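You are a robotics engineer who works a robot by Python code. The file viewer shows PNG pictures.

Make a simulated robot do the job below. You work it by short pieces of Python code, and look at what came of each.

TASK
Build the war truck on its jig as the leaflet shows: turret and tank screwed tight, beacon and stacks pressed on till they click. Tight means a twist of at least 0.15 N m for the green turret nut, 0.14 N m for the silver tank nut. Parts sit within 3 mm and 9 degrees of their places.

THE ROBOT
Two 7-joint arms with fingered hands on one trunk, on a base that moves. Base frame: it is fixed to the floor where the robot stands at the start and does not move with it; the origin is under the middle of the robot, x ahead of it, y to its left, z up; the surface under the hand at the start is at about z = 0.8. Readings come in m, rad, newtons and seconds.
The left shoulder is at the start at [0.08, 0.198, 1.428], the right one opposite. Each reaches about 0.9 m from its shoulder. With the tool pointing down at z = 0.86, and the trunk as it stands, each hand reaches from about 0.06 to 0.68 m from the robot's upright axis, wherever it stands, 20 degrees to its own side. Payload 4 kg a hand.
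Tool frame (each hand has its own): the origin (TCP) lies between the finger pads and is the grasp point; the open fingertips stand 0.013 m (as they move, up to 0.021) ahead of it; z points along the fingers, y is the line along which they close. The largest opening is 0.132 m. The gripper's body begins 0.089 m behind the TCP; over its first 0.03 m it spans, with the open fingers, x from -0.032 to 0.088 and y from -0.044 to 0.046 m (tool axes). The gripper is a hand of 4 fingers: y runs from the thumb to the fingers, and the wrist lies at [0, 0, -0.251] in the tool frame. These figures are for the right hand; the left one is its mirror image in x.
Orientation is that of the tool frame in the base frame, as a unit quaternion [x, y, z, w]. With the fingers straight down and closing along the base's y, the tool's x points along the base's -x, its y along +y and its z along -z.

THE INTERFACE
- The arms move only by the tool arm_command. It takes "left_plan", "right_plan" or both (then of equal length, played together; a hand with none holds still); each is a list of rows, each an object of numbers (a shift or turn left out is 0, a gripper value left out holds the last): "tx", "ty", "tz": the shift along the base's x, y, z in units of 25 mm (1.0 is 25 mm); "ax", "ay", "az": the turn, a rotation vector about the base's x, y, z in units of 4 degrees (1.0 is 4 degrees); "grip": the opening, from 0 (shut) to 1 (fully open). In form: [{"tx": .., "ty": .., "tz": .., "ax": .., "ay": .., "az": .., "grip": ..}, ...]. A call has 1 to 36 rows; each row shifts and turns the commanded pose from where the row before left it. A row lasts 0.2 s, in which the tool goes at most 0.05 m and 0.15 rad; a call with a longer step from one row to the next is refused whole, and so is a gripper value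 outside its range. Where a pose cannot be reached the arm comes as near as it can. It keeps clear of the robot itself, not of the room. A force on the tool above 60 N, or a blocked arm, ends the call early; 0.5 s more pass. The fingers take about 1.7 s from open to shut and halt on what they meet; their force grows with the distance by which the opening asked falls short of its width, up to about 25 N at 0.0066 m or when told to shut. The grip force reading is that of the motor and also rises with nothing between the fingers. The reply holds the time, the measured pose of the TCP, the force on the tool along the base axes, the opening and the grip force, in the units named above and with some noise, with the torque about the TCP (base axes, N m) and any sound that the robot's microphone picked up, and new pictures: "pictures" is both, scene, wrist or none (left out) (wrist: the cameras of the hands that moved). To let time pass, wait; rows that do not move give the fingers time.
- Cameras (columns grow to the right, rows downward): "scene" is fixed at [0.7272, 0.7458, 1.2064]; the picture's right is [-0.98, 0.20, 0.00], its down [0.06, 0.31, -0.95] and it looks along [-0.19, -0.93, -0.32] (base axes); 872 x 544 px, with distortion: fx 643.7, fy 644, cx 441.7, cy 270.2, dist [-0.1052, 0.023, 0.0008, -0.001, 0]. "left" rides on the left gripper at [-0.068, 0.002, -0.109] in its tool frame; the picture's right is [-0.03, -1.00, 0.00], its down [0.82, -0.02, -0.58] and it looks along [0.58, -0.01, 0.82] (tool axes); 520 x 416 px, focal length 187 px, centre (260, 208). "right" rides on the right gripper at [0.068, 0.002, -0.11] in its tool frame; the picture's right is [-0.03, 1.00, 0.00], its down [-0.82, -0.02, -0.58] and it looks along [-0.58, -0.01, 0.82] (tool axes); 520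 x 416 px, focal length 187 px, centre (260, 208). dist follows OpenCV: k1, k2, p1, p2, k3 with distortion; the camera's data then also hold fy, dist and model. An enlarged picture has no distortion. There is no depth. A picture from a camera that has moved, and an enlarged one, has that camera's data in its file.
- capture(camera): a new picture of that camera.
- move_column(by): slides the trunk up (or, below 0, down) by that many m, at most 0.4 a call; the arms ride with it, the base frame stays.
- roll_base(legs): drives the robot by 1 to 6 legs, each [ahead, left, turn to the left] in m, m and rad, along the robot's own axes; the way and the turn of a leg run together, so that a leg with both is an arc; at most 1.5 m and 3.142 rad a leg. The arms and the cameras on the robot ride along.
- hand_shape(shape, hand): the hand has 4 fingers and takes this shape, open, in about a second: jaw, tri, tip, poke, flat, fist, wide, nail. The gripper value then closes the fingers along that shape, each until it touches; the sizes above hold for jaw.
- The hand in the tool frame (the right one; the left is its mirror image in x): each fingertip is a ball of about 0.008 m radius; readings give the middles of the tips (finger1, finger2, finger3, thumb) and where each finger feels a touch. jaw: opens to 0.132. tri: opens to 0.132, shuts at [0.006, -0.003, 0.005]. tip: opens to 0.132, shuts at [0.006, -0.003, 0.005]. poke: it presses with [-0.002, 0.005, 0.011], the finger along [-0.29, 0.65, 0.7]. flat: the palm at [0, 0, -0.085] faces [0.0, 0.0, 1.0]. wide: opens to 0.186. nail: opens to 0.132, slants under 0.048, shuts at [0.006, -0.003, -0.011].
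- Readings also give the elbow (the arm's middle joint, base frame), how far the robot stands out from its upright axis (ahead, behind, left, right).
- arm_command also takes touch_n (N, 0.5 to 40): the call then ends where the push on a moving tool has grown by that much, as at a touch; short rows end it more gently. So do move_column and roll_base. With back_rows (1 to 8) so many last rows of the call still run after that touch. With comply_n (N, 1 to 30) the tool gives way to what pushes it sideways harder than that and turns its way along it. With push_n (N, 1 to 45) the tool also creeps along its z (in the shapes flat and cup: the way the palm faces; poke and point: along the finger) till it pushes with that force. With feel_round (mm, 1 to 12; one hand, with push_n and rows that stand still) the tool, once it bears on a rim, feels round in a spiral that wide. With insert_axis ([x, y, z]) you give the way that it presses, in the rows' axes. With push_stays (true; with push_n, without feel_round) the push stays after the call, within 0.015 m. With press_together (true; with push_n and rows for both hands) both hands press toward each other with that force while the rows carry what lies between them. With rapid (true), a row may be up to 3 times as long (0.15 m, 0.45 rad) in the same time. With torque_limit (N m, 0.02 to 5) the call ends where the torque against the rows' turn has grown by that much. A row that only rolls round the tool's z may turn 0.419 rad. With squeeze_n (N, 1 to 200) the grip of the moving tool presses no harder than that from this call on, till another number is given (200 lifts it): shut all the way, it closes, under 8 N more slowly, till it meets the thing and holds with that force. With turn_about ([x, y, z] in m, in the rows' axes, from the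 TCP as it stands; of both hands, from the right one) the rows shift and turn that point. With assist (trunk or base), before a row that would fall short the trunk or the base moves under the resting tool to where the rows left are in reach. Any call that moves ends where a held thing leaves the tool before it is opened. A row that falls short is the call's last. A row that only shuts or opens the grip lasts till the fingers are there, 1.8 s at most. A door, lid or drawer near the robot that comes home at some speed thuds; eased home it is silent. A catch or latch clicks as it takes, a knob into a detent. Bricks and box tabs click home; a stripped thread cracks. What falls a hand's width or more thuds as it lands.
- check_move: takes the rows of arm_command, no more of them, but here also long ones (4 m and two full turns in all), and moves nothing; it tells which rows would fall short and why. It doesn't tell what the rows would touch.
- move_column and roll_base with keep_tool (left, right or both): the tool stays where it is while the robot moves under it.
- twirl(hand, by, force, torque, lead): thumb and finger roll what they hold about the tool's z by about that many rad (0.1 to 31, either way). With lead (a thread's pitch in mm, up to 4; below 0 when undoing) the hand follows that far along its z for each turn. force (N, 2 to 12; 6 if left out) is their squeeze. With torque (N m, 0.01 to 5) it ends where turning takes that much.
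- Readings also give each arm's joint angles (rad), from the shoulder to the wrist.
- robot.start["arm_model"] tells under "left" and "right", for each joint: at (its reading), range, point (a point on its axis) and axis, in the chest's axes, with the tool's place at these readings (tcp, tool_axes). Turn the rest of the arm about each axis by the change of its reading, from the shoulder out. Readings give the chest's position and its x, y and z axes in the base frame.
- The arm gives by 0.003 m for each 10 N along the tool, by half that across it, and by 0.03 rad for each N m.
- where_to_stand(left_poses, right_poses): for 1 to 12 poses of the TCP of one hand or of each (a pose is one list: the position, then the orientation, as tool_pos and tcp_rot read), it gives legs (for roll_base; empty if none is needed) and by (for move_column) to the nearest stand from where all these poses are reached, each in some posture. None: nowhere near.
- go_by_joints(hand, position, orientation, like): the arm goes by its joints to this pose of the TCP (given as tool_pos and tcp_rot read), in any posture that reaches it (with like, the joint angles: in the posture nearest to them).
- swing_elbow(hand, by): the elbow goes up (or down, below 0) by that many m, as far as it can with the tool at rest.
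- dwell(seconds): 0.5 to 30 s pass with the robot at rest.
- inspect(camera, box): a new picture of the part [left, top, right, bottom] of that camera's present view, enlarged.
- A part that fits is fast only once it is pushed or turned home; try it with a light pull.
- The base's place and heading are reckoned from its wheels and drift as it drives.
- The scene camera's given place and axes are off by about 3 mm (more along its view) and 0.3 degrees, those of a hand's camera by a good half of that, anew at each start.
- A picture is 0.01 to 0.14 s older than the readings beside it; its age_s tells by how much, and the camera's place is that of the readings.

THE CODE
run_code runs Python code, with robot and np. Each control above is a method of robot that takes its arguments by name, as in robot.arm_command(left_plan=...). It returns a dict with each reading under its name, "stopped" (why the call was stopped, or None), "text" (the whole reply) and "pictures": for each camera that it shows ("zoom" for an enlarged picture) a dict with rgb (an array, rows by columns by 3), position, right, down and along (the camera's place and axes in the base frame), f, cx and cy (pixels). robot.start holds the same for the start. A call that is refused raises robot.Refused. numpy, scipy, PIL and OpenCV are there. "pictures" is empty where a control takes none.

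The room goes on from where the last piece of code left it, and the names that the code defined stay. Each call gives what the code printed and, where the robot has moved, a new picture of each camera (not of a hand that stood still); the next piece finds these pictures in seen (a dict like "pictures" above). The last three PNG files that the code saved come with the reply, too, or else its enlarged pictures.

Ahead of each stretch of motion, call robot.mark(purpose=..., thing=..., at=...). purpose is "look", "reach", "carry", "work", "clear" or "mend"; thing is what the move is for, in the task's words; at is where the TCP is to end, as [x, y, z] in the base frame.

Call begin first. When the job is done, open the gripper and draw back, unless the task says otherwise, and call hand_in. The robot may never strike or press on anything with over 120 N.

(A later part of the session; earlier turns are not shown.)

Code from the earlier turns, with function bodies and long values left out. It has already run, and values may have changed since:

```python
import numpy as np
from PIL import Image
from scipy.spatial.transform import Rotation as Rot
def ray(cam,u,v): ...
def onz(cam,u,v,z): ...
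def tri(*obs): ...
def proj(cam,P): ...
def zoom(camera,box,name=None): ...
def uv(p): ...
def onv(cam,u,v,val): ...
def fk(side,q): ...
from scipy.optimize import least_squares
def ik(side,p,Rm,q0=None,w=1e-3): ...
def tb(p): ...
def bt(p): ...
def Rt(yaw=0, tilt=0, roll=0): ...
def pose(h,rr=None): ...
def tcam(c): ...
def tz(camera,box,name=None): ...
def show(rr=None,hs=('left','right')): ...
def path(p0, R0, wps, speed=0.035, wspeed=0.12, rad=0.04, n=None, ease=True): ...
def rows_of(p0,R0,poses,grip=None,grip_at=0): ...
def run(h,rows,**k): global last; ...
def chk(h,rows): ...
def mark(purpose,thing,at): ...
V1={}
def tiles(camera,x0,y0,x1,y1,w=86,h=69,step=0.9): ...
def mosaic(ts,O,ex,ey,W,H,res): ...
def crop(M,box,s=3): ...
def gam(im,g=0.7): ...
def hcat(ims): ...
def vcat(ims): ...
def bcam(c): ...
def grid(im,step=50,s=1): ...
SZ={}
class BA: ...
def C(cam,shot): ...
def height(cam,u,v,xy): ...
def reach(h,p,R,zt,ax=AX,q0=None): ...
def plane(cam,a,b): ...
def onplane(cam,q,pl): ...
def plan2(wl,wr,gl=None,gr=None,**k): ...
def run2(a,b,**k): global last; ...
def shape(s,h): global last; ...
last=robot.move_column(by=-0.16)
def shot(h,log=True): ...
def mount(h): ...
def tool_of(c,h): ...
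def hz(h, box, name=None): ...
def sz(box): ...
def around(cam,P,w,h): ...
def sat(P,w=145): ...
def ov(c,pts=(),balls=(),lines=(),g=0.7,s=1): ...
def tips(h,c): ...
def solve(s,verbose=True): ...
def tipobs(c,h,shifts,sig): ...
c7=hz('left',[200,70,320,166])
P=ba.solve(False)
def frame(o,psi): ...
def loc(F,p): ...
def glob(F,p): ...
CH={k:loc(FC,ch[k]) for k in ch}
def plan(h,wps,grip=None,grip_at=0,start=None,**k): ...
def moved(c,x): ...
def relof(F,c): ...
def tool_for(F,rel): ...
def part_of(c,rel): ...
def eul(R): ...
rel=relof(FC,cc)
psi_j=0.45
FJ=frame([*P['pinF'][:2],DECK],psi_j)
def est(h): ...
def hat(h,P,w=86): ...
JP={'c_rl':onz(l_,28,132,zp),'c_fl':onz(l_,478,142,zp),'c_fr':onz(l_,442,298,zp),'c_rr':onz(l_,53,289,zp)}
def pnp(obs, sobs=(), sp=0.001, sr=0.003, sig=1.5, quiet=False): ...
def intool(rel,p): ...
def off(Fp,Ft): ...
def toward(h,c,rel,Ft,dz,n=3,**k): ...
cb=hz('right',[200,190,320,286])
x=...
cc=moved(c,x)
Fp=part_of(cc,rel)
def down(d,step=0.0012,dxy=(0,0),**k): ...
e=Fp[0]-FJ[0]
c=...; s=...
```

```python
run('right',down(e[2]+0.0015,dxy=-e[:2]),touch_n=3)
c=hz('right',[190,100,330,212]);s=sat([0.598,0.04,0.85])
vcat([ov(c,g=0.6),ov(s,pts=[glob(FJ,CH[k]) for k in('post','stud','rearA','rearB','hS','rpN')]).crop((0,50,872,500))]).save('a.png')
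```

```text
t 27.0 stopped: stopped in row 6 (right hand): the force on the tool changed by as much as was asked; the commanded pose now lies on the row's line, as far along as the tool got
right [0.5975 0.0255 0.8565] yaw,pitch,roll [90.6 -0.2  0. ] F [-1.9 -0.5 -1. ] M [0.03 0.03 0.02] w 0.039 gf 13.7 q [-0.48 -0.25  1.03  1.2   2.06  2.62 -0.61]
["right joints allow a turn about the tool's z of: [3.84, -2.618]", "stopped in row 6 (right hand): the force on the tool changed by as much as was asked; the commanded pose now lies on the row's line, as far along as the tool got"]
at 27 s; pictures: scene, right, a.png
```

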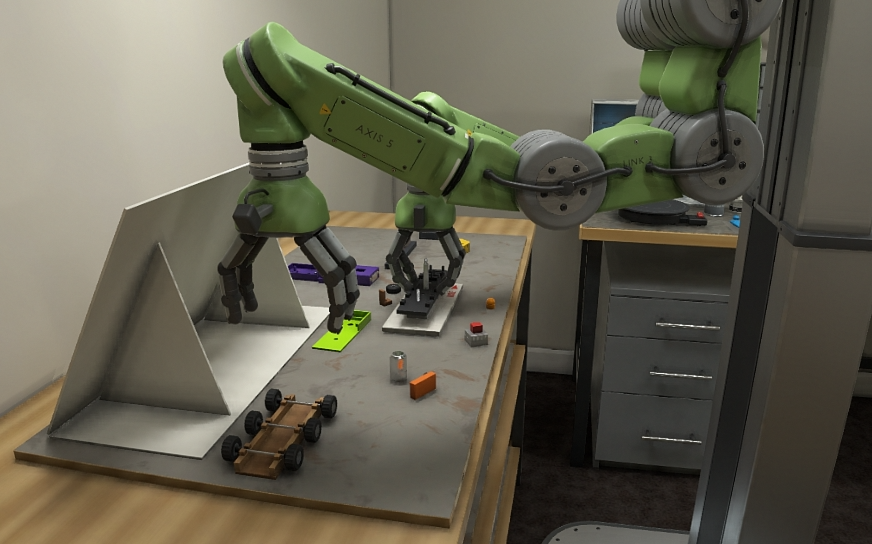

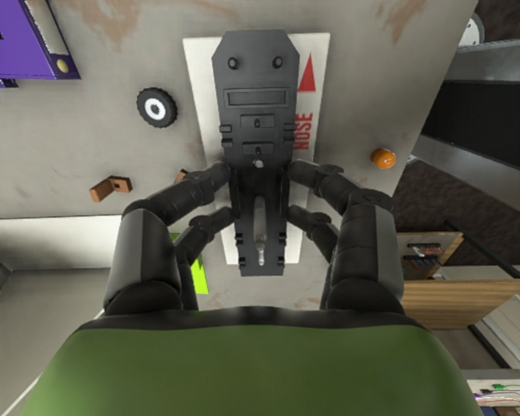

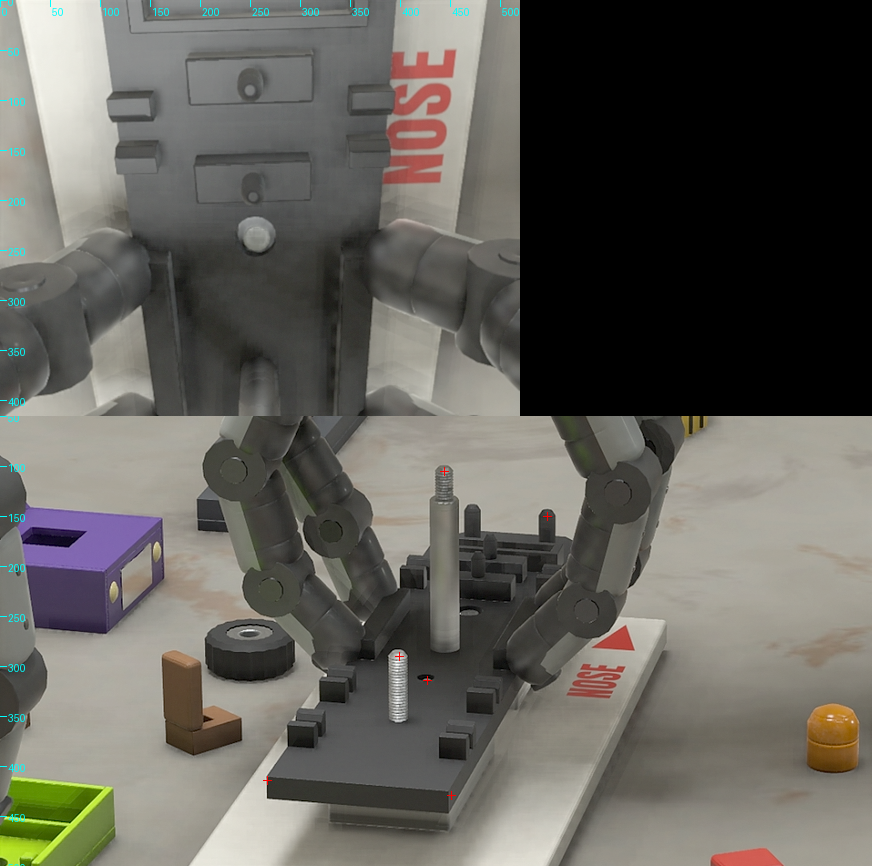

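```python
k7=C(c7['raw'],'L4');st=C(SZ['tray'],'S')
pl1=plane(k7,(163,310),(340,315));pl2=plane(k7,(152,91),(355,97))
A1=[onplane(st,q,pl1) for q in [(500,102),(630,113),(737,124)]];A2=[onplane(st,q,pl2) for q in [(395,224),(530,239),(655,253)]];print(A1,A2)
za=np.mean([a[2] for a in A1+A2])
print([onz(k7,*q,za) for q in [(95,308),(143,309),(163,310),(340,315),(358,315),(406,316)]])
print([onz(k7,*q,za) for q in [(73,90),(152,91),(355,97),(433,99)]])
print([onz(st,*q,za) for q in [(280,366),(420,382),(556,398)]])
sf=C(SZ['far'],'S');lr=C(V1['rack'],'L1')
print('radiator',tri((sf,491,304),(lr,93,104)),tri((sf,516,280),(lr,168,107)))
print('plateA',tri((sf,535,241),(lr,207,110)),tri((sf,555,223),(lr,281,113)))
print('plateB',tri((sf,578,196),(lr,349,113)),tri((sf,597,179),(lr,425,116)))
print('rack',tri((sf,451,352),(lr,72,68)),tri((sf,522,358),(lr,50,126)),tri((sf,640,217),(lr,415,135)))
ov(sz([355,222,430,272]),g=0.7).save('a.png')
```

```text
[array([0.6795, 0.3808, 0.8276]), array([0.6492, 0.3811, 0.8286]), array([0.6247, 0.3812, 0.8289])] [array([0.6796, 0.4309, 0.8281]), array([0.65  , 0.4309, 0.8283]), array([0.6232, 0.4309, 0.8285])]
[array([0.6216, 0.381 , 0.8283]), array([0.6345, 0.3811, 0.8283]), array([0.6398, 0.381 , 0.8283]), array([0.6873, 0.381 , 0.8283]), array([0.6922, 0.3812, 0.8283]), array([0.7051, 0.3813, 0.8283])]
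[array([0.621 , 0.4306, 0.8283]), array([0.6393, 0.4309, 0.8283]), array([0.6866, 0.431 , 0.8283]), array([0.7049, 0.4311, 0.8283])]
[array([0.6784, 0.4812, 0.8283]), array([0.65  , 0.4806, 0.8283]), array([0.6228, 0.4801, 0.8283])]
radiator (array([ 0.7083, -0.1501,  0.8379]), [0.0005, 0.0005]) (array([ 0.7084, -0.1821,  0.8366]), [0.0001, 0.0001])
plateA (array([ 0.7072, -0.1933,  0.8454]), [0.0025, 0.0025]) (array([ 0.7078, -0.2249,  0.8431]), [0.0012, 0.0012])
plateB (array([ 0.7079, -0.2522,  0.8443]), [0.0024, 0.0024]) (array([ 0.7085, -0.2851,  0.8421]), [0.0011, 0.0011])
rack (array([ 0.7197, -0.1445,  0.8231]), [0.0002, 0.0002]) (array([ 0.6964, -0.1454,  0.8224]), [0.0002, 0.0002]) (array([ 0.698 , -0.3078,  0.823 ]), [0.0, 0.0])
at 27 s; pictures: a.png
```

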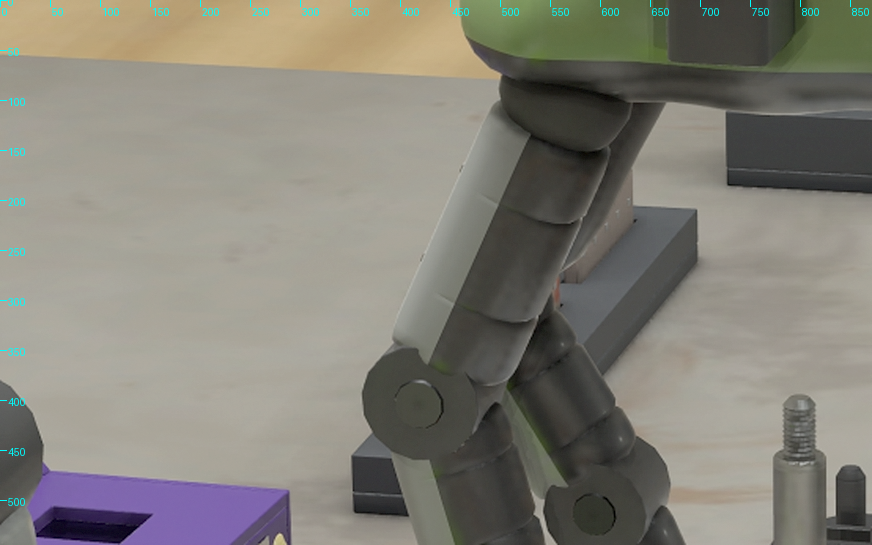

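```python
def still(n,**k): return [dict(tx=0.0,**k) for _ in range(n)]
def pad(a,b):
    n=max(len(a),len(b));return a+still(n-len(a)),b+still(n-len(b))
pr,Rr=est('right');pl_,Rl_=est('left')
g=np.array([0.6634,0.381-0.018,0.8283+0.0048])
b=[dict(grip=0.47)]+plan('right',[(pr+[0,0,0.085],None),([0.708,-0.165,0.935],Rt(90))],rad=0.03,start=(pr,Rr))
a=still(1)+plan('left',[(g+[0,0,0.04],Rt(90)),(g,None)],rad=0.03,start=(pl_,Rl_),n=len(b)-1)
mark('reach','first axle (left hand); right hand clears the chassis',g)
run2(a,b)
c=hat('left',g+[0,0.018,-0.005],170);s=sat(g+[0,0.02,0])
T=tips('left',c)
vcat([ov(c,balls=[(t,0.008) for t in T],pts=[[0.6235,0.381,0.8283],[0.7033,0.381,0.8283],[0.6634,0.381,0.8283]]),ov(s,balls=[(t,0.008) for t in T],pts=[[0.6235,0.381,0.8283]])]).save('a.png');print(T)
```

```text
t 31.7 stopped: None
left [0.663  0.3608 0.8325] yaw,pitch,roll [89.9 -0.   0.3] F [0.1 1.  0. ] M [ 0.    0.   -0.01] w 0.0986 gf 0.0 q [ 0.28 -0.05  0.85  1.11  2.19  2.45 -1.24]
right [ 0.7071 -0.1638  0.933 ] yaw,pitch,roll [90.2  0.   0.2] F [-0.2  0.1 -0.1] M [0.01 0.01 0.04] w 0.0621 gf 0.0 q [ 0.02  0.    1.23  0.78  2.    2.7  -1.17]
["left joints allow a turn about the tool's z of: [1.92, -4.538]", "right joints allow a turn about the tool's z of: [4.189, -2.094]"]
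[array([0.6045, 0.3797, 0.8276]), array([0.6054, 0.3431, 0.8271]), array([0.7209, 0.3434, 0.827 ]), array([0.7207, 0.3796, 0.8275])]
at 32 s; pictures: scene, right, left, a.png
```

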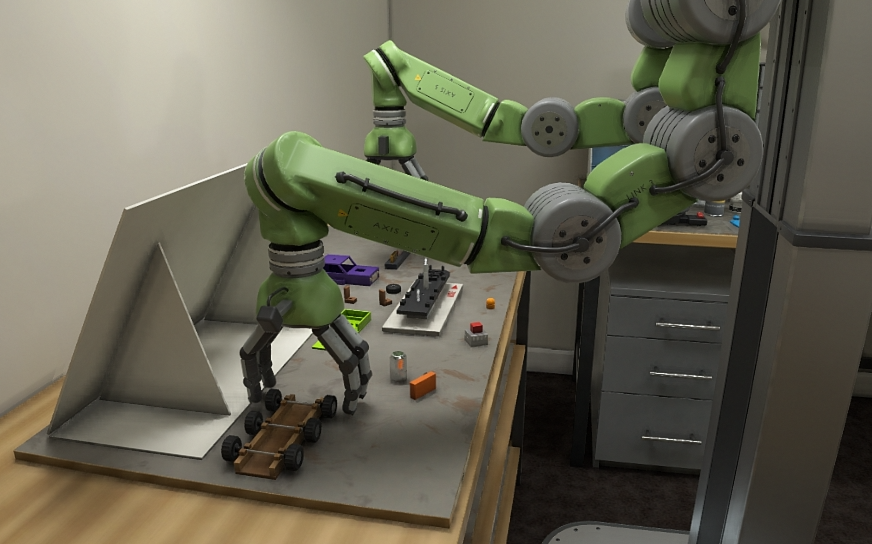

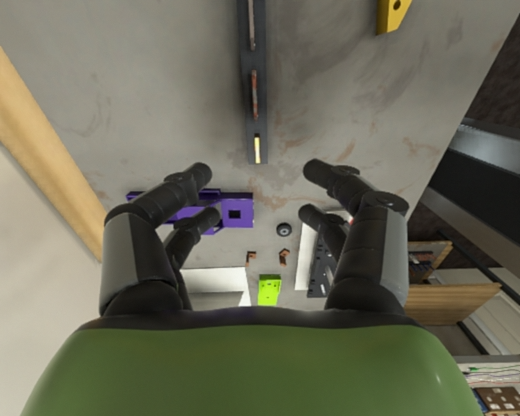

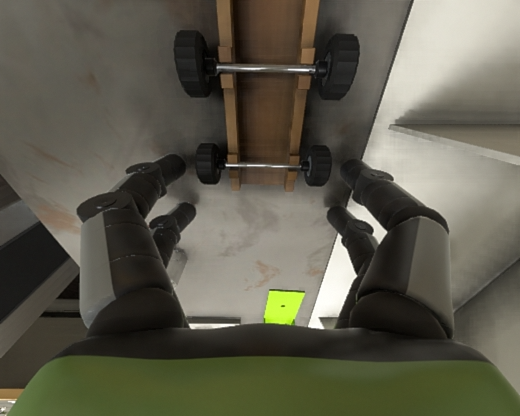

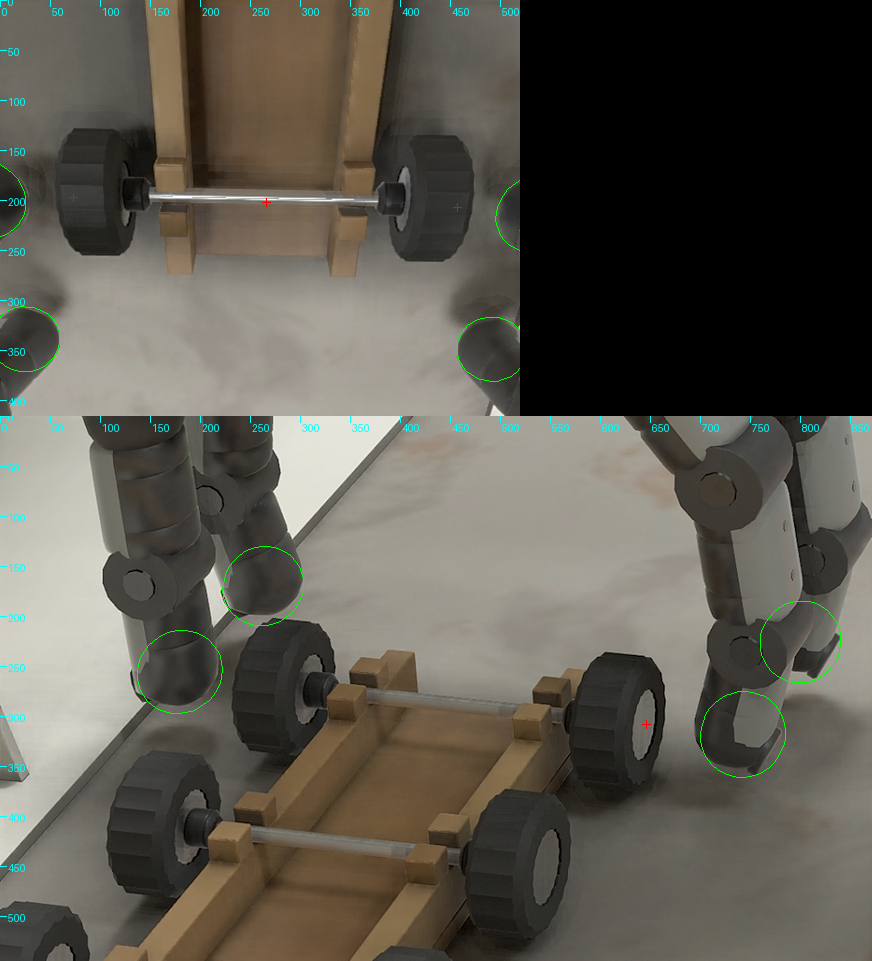

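```python
run('left',[dict(grip=0.57)],squeeze_n=10)
def touch(h): print(last[h+'_fingertips'],[l for l in last['text'].split('\n') if l.startswith(h+'_touch')])
touch('left')
c=hat('left',g+[0,0.018,-0.005],190);s=sat(g+[0,0.02,0])
cr=hz('right',[215,100,301,169]);crb=hz('right',[280,200,380,305])
sj=sat([0.598,0.04,0.85])
vcat([hcat([ov(c),ov(cr)]),ov(sj,pts=[glob(FJ,CH[k]) for k in('post','stud','rearA','rearB','hS','rpN')]).crop((150,50,750,500))]).save('a.png')
```

```text
t 33.4 stopped: None
left [0.6629 0.3607 0.8325] yaw,pitch,roll [89.9 -0.   0.3] F [ 0.4 -0.2 -0.6] M [-0.02 -0.03 -0.04] w 0.0668 gf 2.8 q [ 0.28 -0.05  0.85  1.11  2.19  2.45 -1.24]
["left joints allow a turn about the tool's z of: [1.92, -4.538]"]
[[-0.0176, 0.044, 0.0052], [0.018, 0.0297, 0.0043], [0.0183, -0.0308, 0.0052], [-0.0181, -0.047, 0.0049]] ['left_touch: [[-0.0189, 0.0381, 0.005], -, -, [-0.0181, -0.0418, 0.0051]]']
at 33 s; pictures: scene, left, a.png
```

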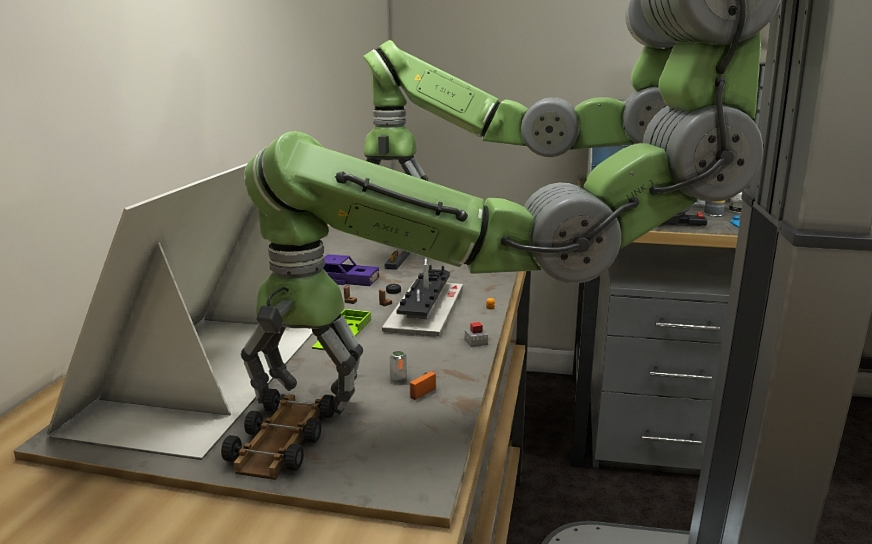

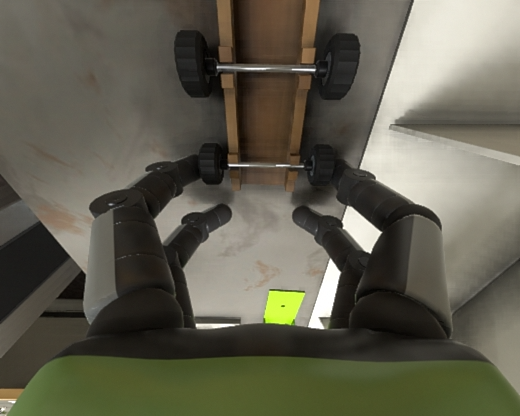

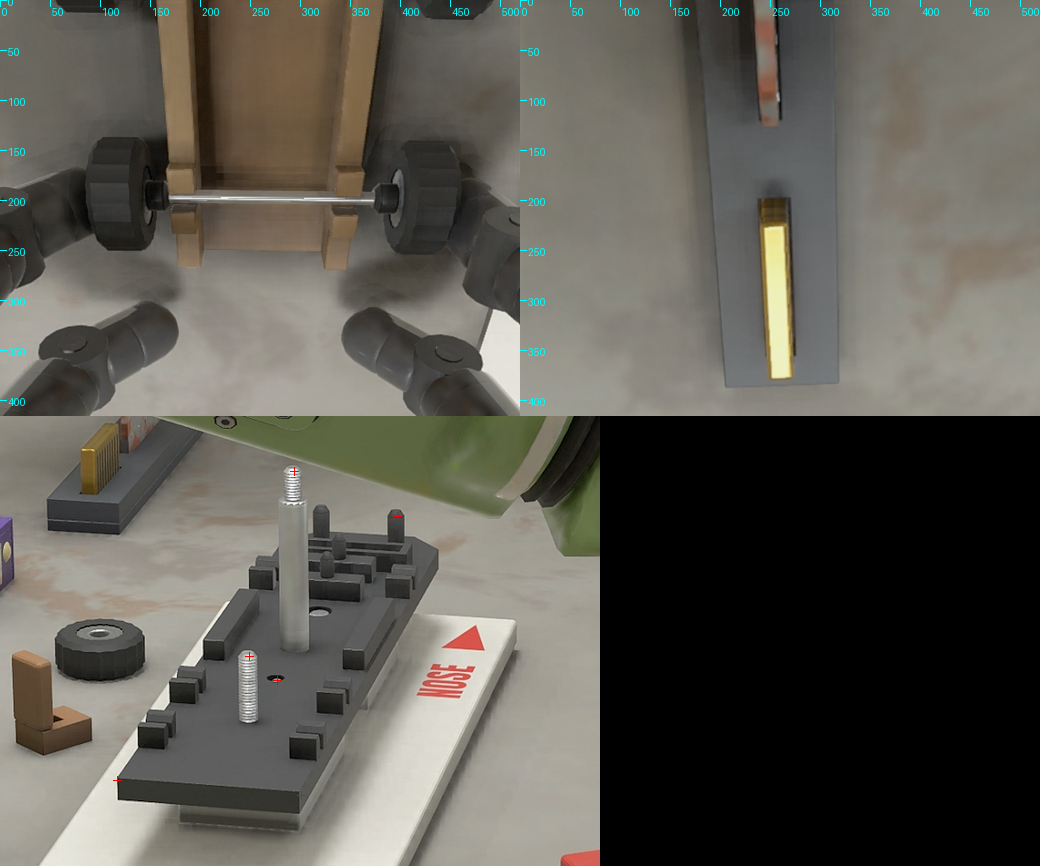

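```python
DECK=0.8458;FJ=frame([*P['pinF'][:2],DECK],psi_j)
AXX=dict(rear=-0.0989,mid=-0.0681,front=0.0206)
ac=onz(c,272,199.5,0.8283);print(ac,onz(c,168,199,0.8283),onz(c,374,200,0.8283))
arel=c['tR'].T@(ac-c['tp']);print(arel)
Rax=Rot.from_euler('z',psi_j,degrees=True).as_matrix()@Rt(90,0,-20)
def axle_goal(which,dz): return glob(FJ,[AXX[which],0,0.0017+dz])-Rax@arel
p0,R0=est('left')
mark('carry','rear axle',axle_goal('rear',0))
rows=plan('left',[(p0+[0,0,0.075],None),(axle_goal('rear',0.055),Rax),(axle_goal('rear',0.011),None)],start=(p0,R0),rad=0.035,speed=0.033)
run('left',rows);touch('left')
def axview(which):
    t=glob(FJ,[AXX[which],0,0.006]);c=hat('left',t,170);s=sat(t,130)
    a=c['tp']+c['tR']@arel
    pts=[glob(FJ,CH[k]) for k in CH if k.startswith('lug')]+[glob(FJ,CH[k]) for k in('stud','rearA','rearB','hS')]
    vcat([ov(c,pts=pts+[a],s=1),ov(s,pts=pts+[a,a-[0.04,0,0]])]).save('a.png');return c,s
c,s=axview('rear')
```

```text
[0.6648 0.382  0.8283] [0.6407 0.3814 0.8283] [0.6884 0.3825 0.8283]
[-0.0204 -0.0023  0.0039]
t 36.7 stopped: None
left [0.5951 0.0851 0.8711] yaw,pitch,roll [ 90.5  -0.  -20.3] F [ 0.2 -0.3 -0.1] M [-0.03  0.02  0.01] w 0.0722 gf 0.4 q [-0.18 -0.24  0.76  1.58  2.39  2.68 -0.77]
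["left joints allow a turn about the tool's z of: [2.443, -3.84]"]
[[-0.018, 0.045, 0.005], [0.0192, 0.0393, 0.0048], [0.0175, -0.0392, 0.005], [-0.0185, -0.0483, 0.0045]] ['left_touch: [[-0.0193, 0.0398, 0.005], -, -, [-0.0178, -0.0406, 0.0048]]']
at 37 s; pictures: scene, left, a.png
```

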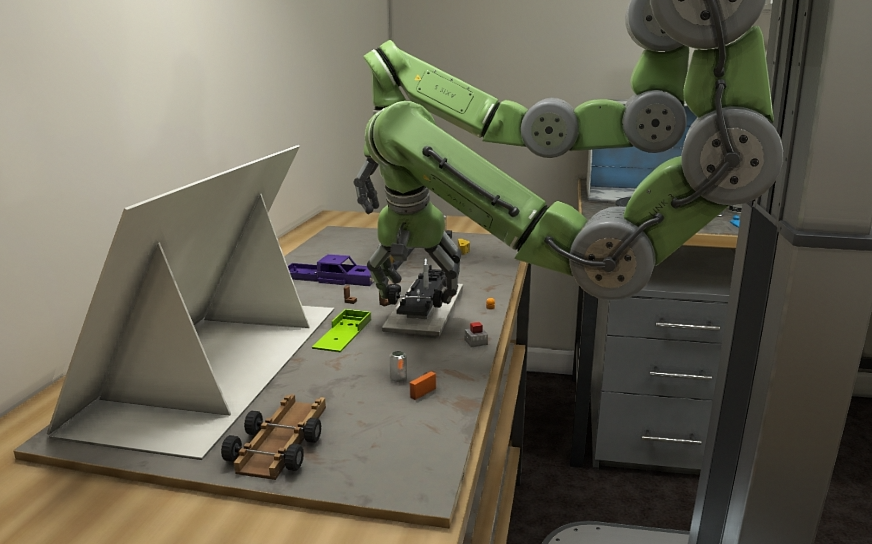

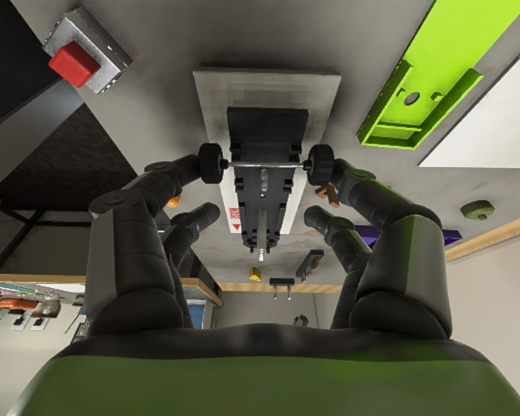

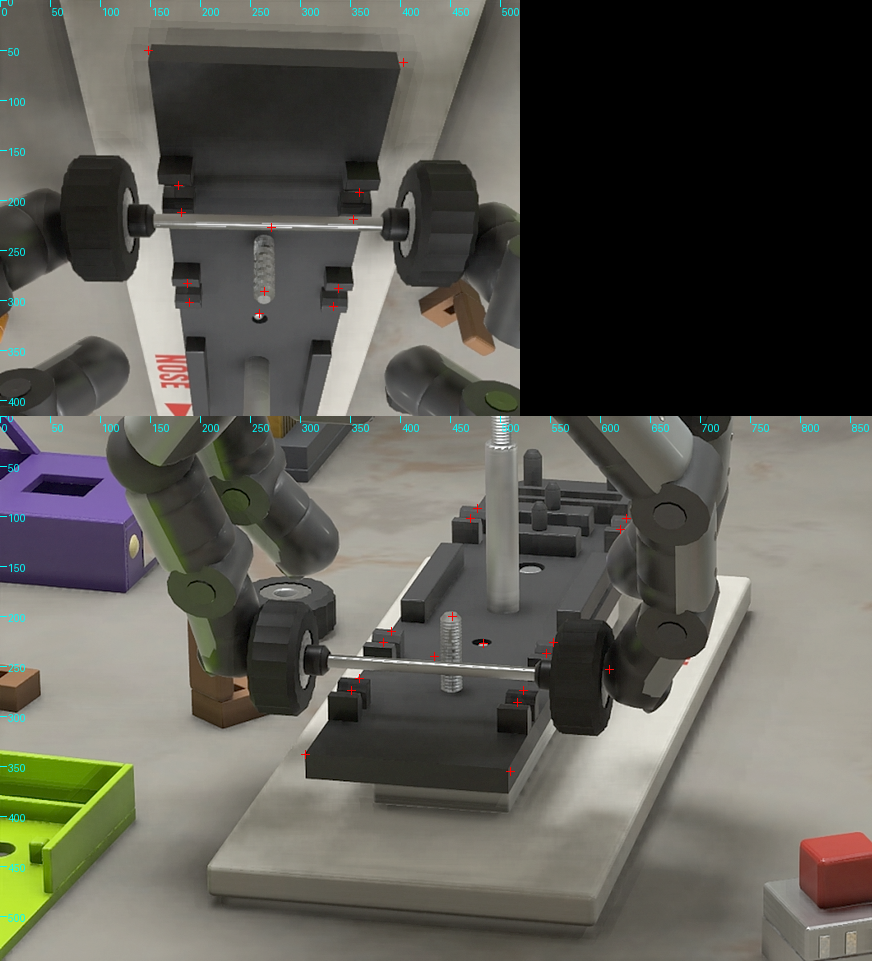

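```python
def axfix(c,s,which,marks,hl,hr,sl,sr):
    x=pnp([(c,[(glob(FJ,CH[k]),q) for k,q in marks.items()])]);cc=moved(c,x)
    ps=plane(s,sl,sr);a=onplane(cc,hl,ps);b=onplane(cc,hr,ps)
    print('ends',(loc(FJ,a)*1000).round(1),(loc(FJ,b)*1000).round(1),'len',np.linalg.norm(a-b))
    m=(a+b)/2;e=m-glob(FJ,[AXX[which],0,0.0017]);print('err uvz',(e*1000).round(2),'rel',cc['tR'].T@(m-cc['tp']))
    return cc,e
cc,e=axfix(c,s,'rear',dict(rearA=(399,67),rearB=(150,57),hS=(260,318),stud=(264,298)),(154,220),(382,227),(330,244),(536,259))
ce=hz('left',[40,0,160,96])
hcat([ov(ce),ov(hz('left',[345,50,475,154]))]).save('a.png')
```

```text
pnp [ 0.1  0.9 -0.6  1.5 -0.2 -0.6] res [ 2.9  1.4 -2.2  0.4 -0.4 -1.3  0.1 -1.9]
ends [-99.6 -24.   11.7] [-99.6  23.9  11.7] len 0.04791727023325875
err uvz [-0.04  0.67 10.01] rel [-0.0205 -0.0018  0.006 ]
at 37 s; pictures: a.png
```

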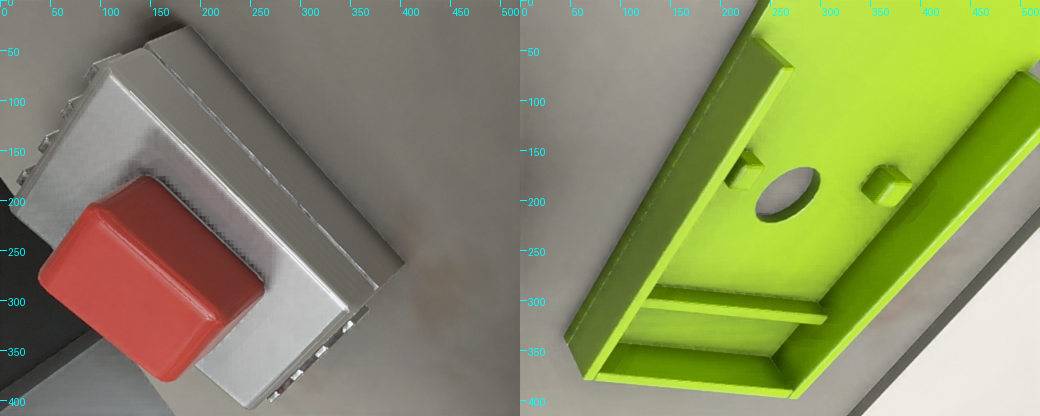

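```python
xx=np.r_[cc['tp']-c['tp'],Rot.from_matrix(cc['tR']@c['tR'].T).as_rotvec()]
V3={'eng':moved(ce,xx),'floor':moved(hz('left',[345,50,475,154]),xx)}
run('left',down(e[2]+0.0003,step=0.0018,dxy=-e[:2]),touch_n=3);touch('left')
c,s=axview('rear')
```

```text
t 38.2 stopped: None
left [0.5937 0.0845 0.86  ] yaw,pitch,roll [ 90.4  -0.2 -20.3] F [-0.2  1.9  1.4] M [0.05 0.01 0.  ] w 0.0715 gf 0.2 q [-0.19 -0.22  0.71  1.6   2.43  2.64 -0.73]
["left joints allow a turn about the tool's z of: [2.443, -3.84]"]
[[-0.0183, 0.045, 0.0061], [0.0192, 0.0393, 0.0048], [0.0175, -0.0392, 0.005], [-0.018, -0.0474, 0.0053]] ['left_touch: [[-0.0192, 0.0391, 0.0066], -, -, [-0.0178, -0.0415, 0.0051]]']
at 38 s; pictures: scene, left, a.png
```

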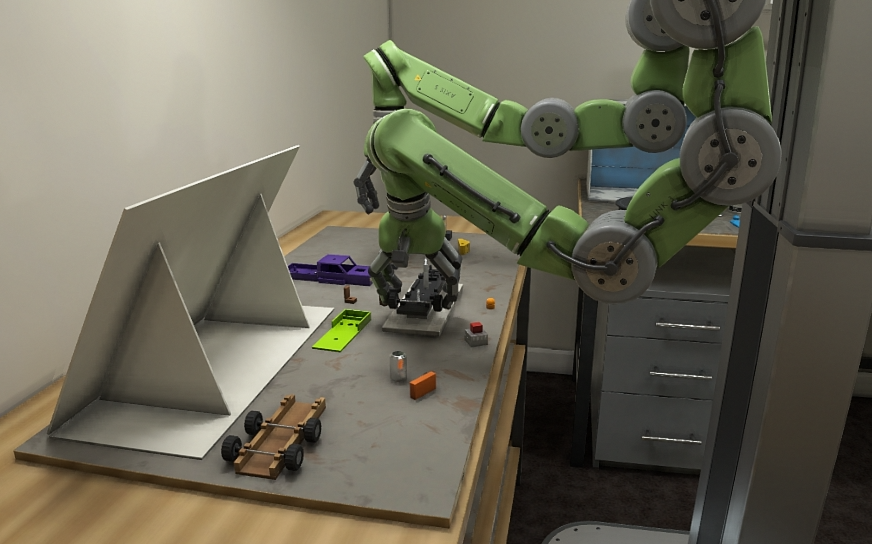

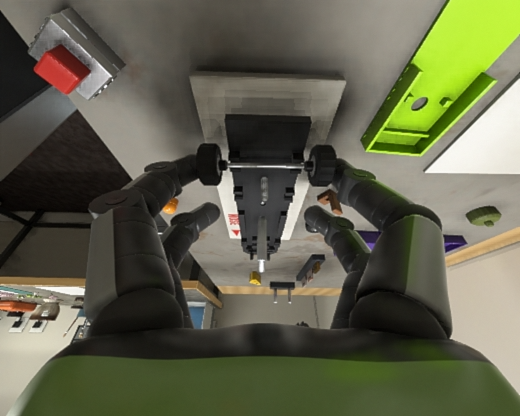

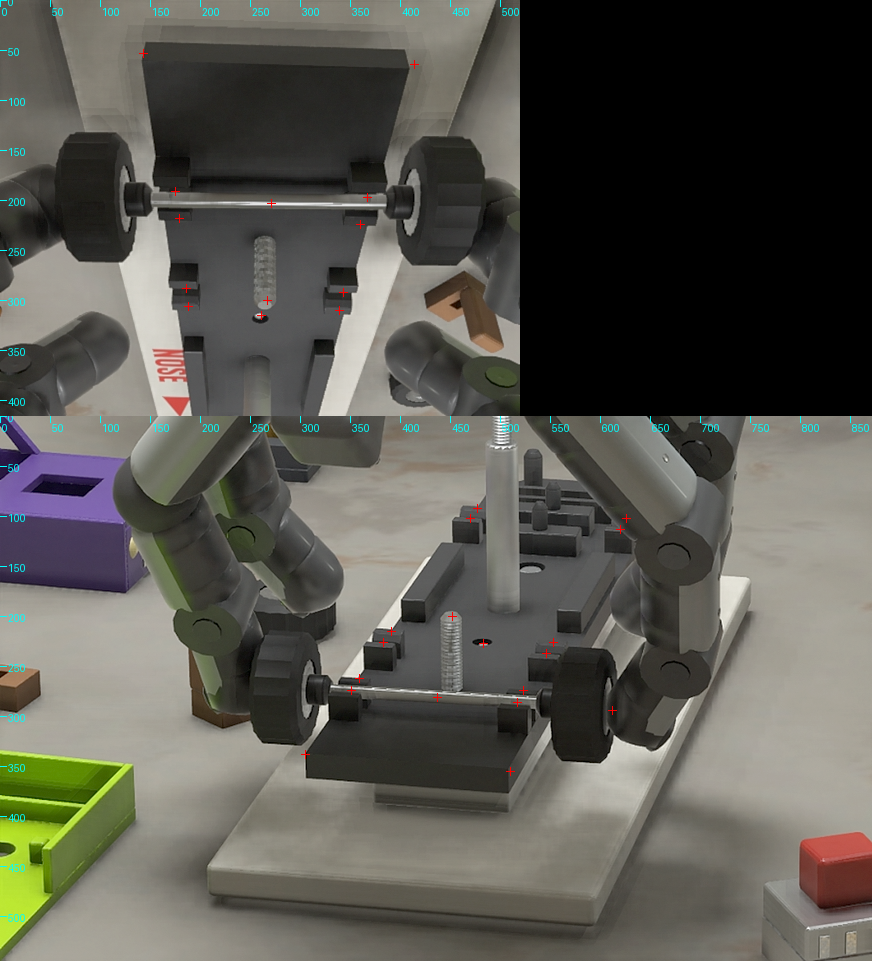

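```python
cc,e=axfix(c,s,'rear',dict(rearA=(409,68),rearB=(143,58),hS=(260,318),stud=(265,303)),(152,199),(386,202),(332,275),(539,285))
t=glob(FJ,[AXX['rear'],0,0.004])
z1=hat('left',t-[0.019,0,0],50);z2=hat('left',t+[0.019,0,0],50);s2=sat(t+[0,-0.01,0],70)
vcat([hcat([ov(z1,g=0.5),ov(z2,g=0.5)]),ov(s2,g=0.5)]).save('a.png')
```

```text
pnp [ 0.4  1.   0.2  1.1 -0.3 -0.2] res [ 1.7  0.8 -1.6  0.   0.2 -0.9 -0.  -0.5]
ends [-101.6  -23.8    6.3] [-101.3   23.8    5. ] len 0.04756227796413365
err uvz [-0.02  2.58  3.98] rel [-0.0218 -0.0019  0.002 ]
at 38 s; pictures: a.png
```

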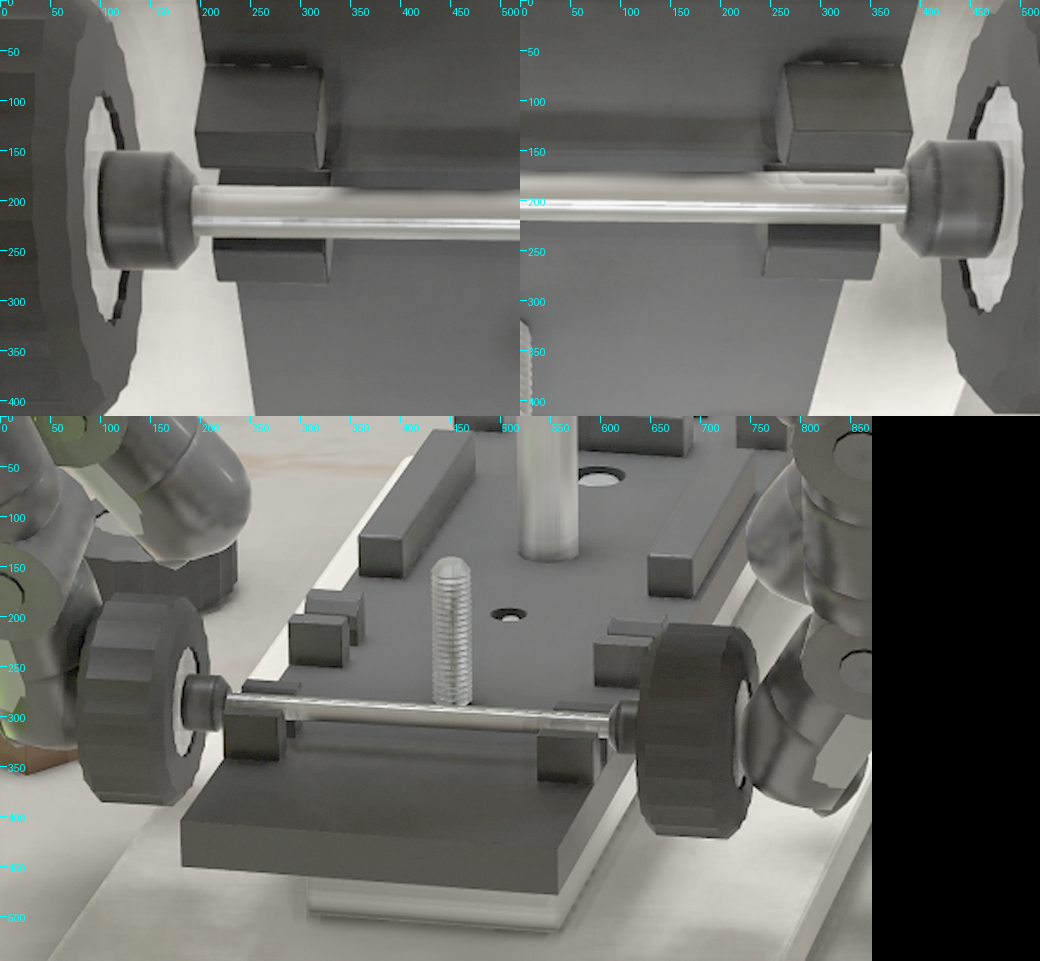

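```python
xx=np.r_[cc['tp']-c['tp'],Rot.from_matrix(cc['tR']@c['tR'].T).as_rotvec()]
def L(p): return (loc(FJ,p)*1000).round(1)
for z,col,rowsy in ((moved(z1,xx),260,(67,131,167,252,281,186,238)),(moved(z2,xx),320,(64,131,165,251,278,172,222))):
    b0=onz(z,col,rowsy[0],DECK);print('base',L(b0),'top',L(height(z,col,rowsy[1],b0)))
    for y in rowsy[2:]: print(y,[L(onz(z,col,y,DECK+h))[0] for h in (0,0.004,0.005,0.006,0.007)])
for q in [(250,343),(250,297),(270,267),(320,250),(320,207),(335,178),(565,367),(565,320),(580,290)]:
    print(q,[L(onz(s2,*q,DECK+h))[[0,1]] for h in (0,0.005,0.006,0.007)])
```

```text
base [-107.  -20.    0.] top [-106.9  -19.5    5.5]
167 [np.float64(-99.3), np.float64(-102.9), np.float64(-103.8), np.float64(-104.7), np.float64(-105.6)]
252 [np.float64(-92.1), np.float64(-96.0), np.float64(-97.0), np.float64(-97.9), np.float64(-98.9)]
281 [np.float64(-89.5), np.float64(-93.5), np.float64(-94.5), np.float64(-95.5), np.float64(-96.5)]
186 [np.float64(-97.8), np.float64(-101.4), np.float64(-102.3), np.float64(-103.2), np.float64(-104.1)]
238 [np.float64(-93.4), np.float64(-97.2), np.float64(-98.1), np.float64(-99.1), np.float64(-100.0)]
base [-107.    19.2    0. ] top [-106.9   18.6    5.7]
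165 [np.float64(-99.3), np.float64(-102.8), np.float64(-103.7), np.float64(-104.6), np.float64(-105.5)]
251 [np.float64(-92.0), np.float64(-95.8), np.float64(-96.8), np.float64(-97.8), np.float64(-98.7)]
278 [np.float64(-89.5), np.float64(-93.5), np.float64(-94.5), np.float64(-95.5), np.float64(-96.5)]
172 [np.float64(-98.7), np.float64(-102.3), np.float64(-103.2), np.float64(-104.1), np.float64(-105.0)]
222 [np.float64(-94.5), np.float64(-98.3), np.float64(-99.2), np.float64(-100.2), np.float64(-101.1)]
(250, 343) [array([-105.6,   20.2]), array([-117.6,   16.9]), array([-120.1,   16.3]), array([-122.5,   15.6])]
(250, 297) [array([-90.9,  24. ]), array([-103.2,   20.7]), array([-105.6,   20.1]), array([-108.1,   19.4])]
(270, 267) [array([-80.6,  24.2]), array([-93. ,  20.8]), array([-95.5,  20.2]), array([-98. ,  19.5])]
(320, 250) [array([-73.8,  19.5]), array([-86.3,  16.3]), array([-88.8,  15.6]), array([-91.3,  15. ])]
(320, 207) [array([-59.2,  23.2]), array([-71.9,  19.9]), array([-74.5,  19.2]), array([-77. ,  18.6])]
(335, 178) [array([-48.8,  23.9]), array([-61.6,  20.6]), array([-64.2,  19.9]), array([-66.8,  19.2])]
(565, 367) [array([-105.8,  -18.8]), array([-117.9,  -21.5]), array([-120.3,  -22. ]), array([-122.7,  -22.6])]
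(565, 320) [array([-90.9, -15.5]), array([-103.2,  -18.2]), array([-105.7,  -18.8]), array([-108.1,  -19.3])]
(580, 290) [array([-80.8, -15.1]), array([-93.3, -17.9]), array([-95.8, -18.4]), array([-98.2, -19. ])]
at 38 s; pictures: none, as the robot has not moved
```

```python
p0,R0=est('left')
g=np.array([0.6645,0.431-0.018,0.8283+0.0042])
mark('carry','rear axle',p0-[0,0,0.003])
run('left',down(0.003,step=0.0015)+[dict(grip=0.74)])
p0,R0=est('left')
mark('reach','second axle',g)
rows=plan('left',[(p0+[0,0.005,0.05],None),(g+[0,-0.01,0.07],Rt(90)),(g,None)],start=(p0,R0),rad=0.035,speed=0.035)
run('left',rows)
c=hat('left',g+[0,0.018,-0.005],200);s=sat(g+[0,0.02,0]);s2=sat(t+[0,-0.01,0],70)
T=tips('left',c)
vcat([hcat([ov(c,balls=[(t_,0.008) for t_ in T]),ov(s,balls=[(t_,0.008) for t_ in T]).crop((450,100,872,516))]),ov(s2,g=0.5).crop((0,100,872,500))]).save('a.png')
```

```text
t 40.1 stopped: None
left [0.5948 0.083  0.8565] yaw,pitch,roll [ 90.5  -0.2 -20.2] F [-0.8  0.8 -0.1] M [0.02 0.02 0.04] w 0.0953 gf 0.1 q [-0.19 -0.22  0.7   1.6   2.44  2.62 -0.72]
["left joints allow a turn about the tool's z of: [2.443, -3.84]"]
t 44.0 stopped: None
left [0.6653 0.4147 0.8303] yaw,pitch,roll [90.5  0.2 -0.3] F [-0.4  0.3  0. ] M [-0.02  0.02  0.02] w 0.0953 gf 0.1 q [ 0.4  -0.    0.94  0.92  2.26  2.36 -1.28]
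["left joints allow a turn about the tool's z of: [1.92, -4.538]"]
at 44 s; pictures: scene, left, a.png
```

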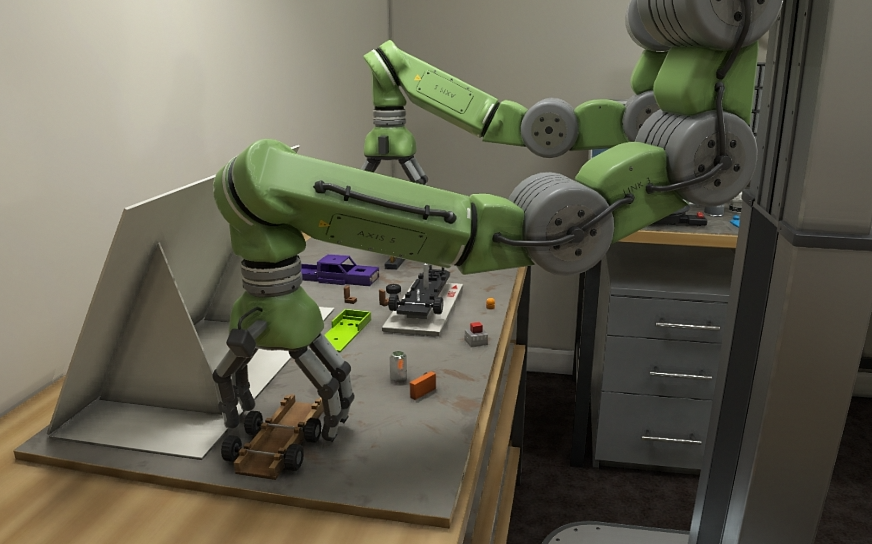

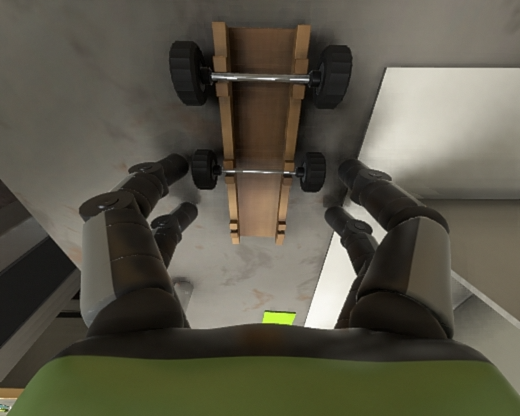

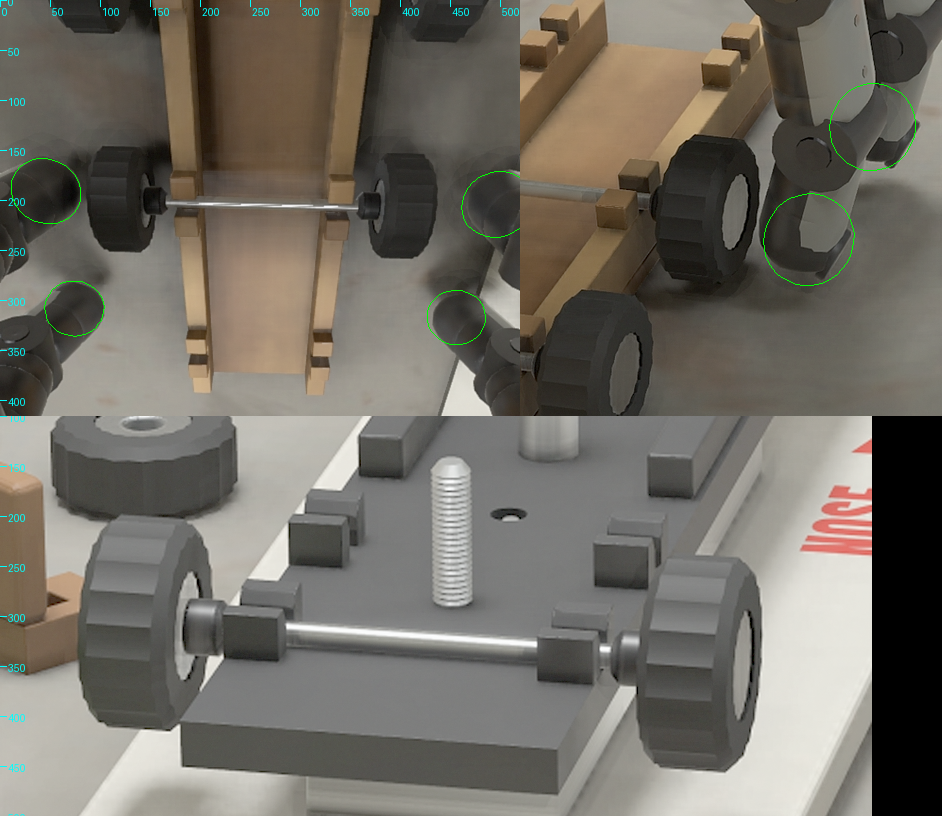

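```python
AXX=dict(rear=-0.1007,mid=-0.0688,front=0.0202)
def shift(d,**k):
    v=tb(d)/0.025;return dict(tx=float(v[0]),ty=float(v[1]),tz=float(v[2]),**k)
mark('reach','second axle',g)
run('left',[shift([-0.002,-0.001,0],grip=0.68),dict(grip=0.56)]);touch('left')
c=hat('left',g+[0,0.018,-0.005],190)
ov(c).save('a.png')
```

```text
t 45.6 stopped: None
left [0.6625 0.4147 0.8332] yaw,pitch,roll [90.3  0.1 -0.4] F [-0.3 -0.5  0.1] M [0.01 0.04 0.  ] w 0.0654 gf 3.5 q [ 0.4  -0.02  0.95  0.92  2.26  2.37 -1.28]
["left joints allow a turn about the tool's z of: [1.92, -4.538]"]
[[-0.0181, 0.0448, 0.0057], [0.0181, 0.029, 0.0039], [0.0176, -0.0292, 0.0043], [-0.0184, -0.0462, 0.005]] ['left_touch: [[-0.018, 0.0384, 0.0046], -, -, [-0.0187, -0.0412, 0.0051]]']
at 46 s; pictures: scene, left, a.png
```

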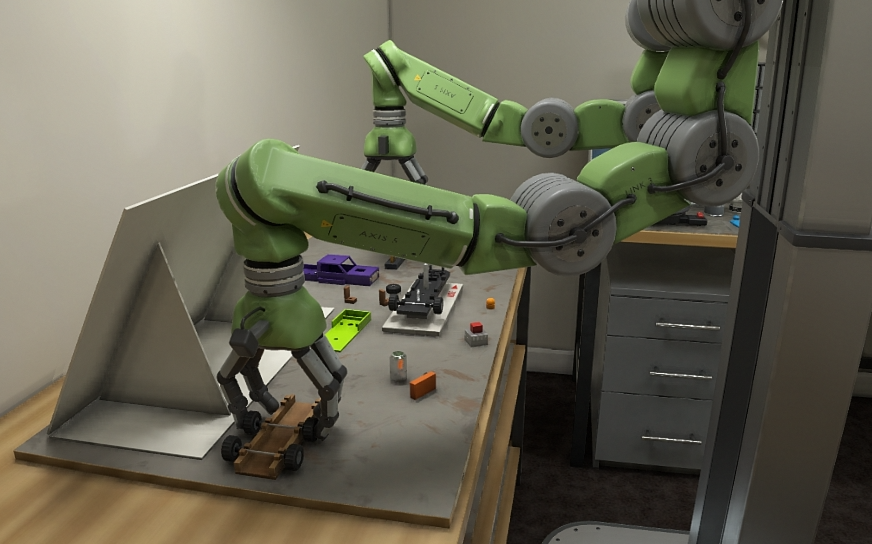

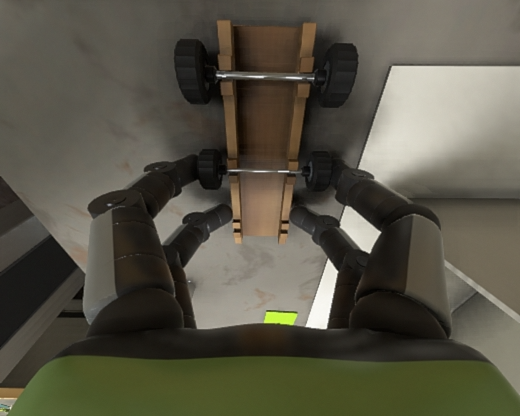

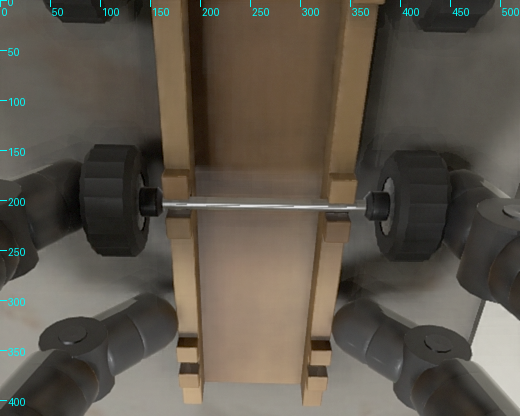

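```python
def rel_len(c,qa,qb,Ln,axis=1):
    o,da=ray(c,*qa);_,db=ray(c,*qb);ax=c['tR'][:,axis]
    # both ends at the same distance from the line through the camera along 'ax'
    pa=da/np.linalg.norm(da-ax*(da@ax));pb=db/np.linalg.norm(db-ax*(db@ax));k=Ln/np.linalg.norm(pa-pb)
    return c['tR'].T@(o+k*(pa+pb)/2-c['tp'])
arel=rel_len(c,(163,203),(365,207),0.0477);print(arel,c['tR'].T@(onz(c,264,205,0.8283)-c['tp']))
arel=(arel+c['tR'].T@(onz(c,264,205,0.8283)-c['tp']))/2
p0,R0=est('left')
mark('carry','middle axle',axle_goal('mid',0))
rows=plan('left',[(p0+[0,0,0.08],None),(axle_goal('mid',0.06),Rax),(axle_goal('mid',0.011),None)],start=(p0,R0),rad=0.03,speed=0.033)
run('left',rows);touch('left')
c,s=axview('mid')
```

```text
[-0.0171 -0.0015  0.0041] [-0.017  -0.0015  0.0043]
t 49.5 stopped: None
left [0.5958 0.0546 0.8693] yaw,pitch,roll [ 90.4  -0.4 -19.9] F [ 0.7 -0.2  0.3] M [-0.02  0.   -0.01] w 0.0719 gf 0.8 q [-0.27 -0.18  0.7   1.6   2.41  2.63 -0.64]
["left joints allow a turn about the tool's z of: [2.618, -3.84]"]
[[-0.0183, 0.0467, 0.0053], [0.0178, 0.0396, 0.0046], [0.0187, -0.0386, 0.0051], [-0.0184, -0.0462, 0.005]] ['left_touch: [[-0.0181, 0.04, 0.0041], -, -, [-0.0179, -0.0402, 0.0056]]']
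at 49 s; pictures: scene, left, a.png
```

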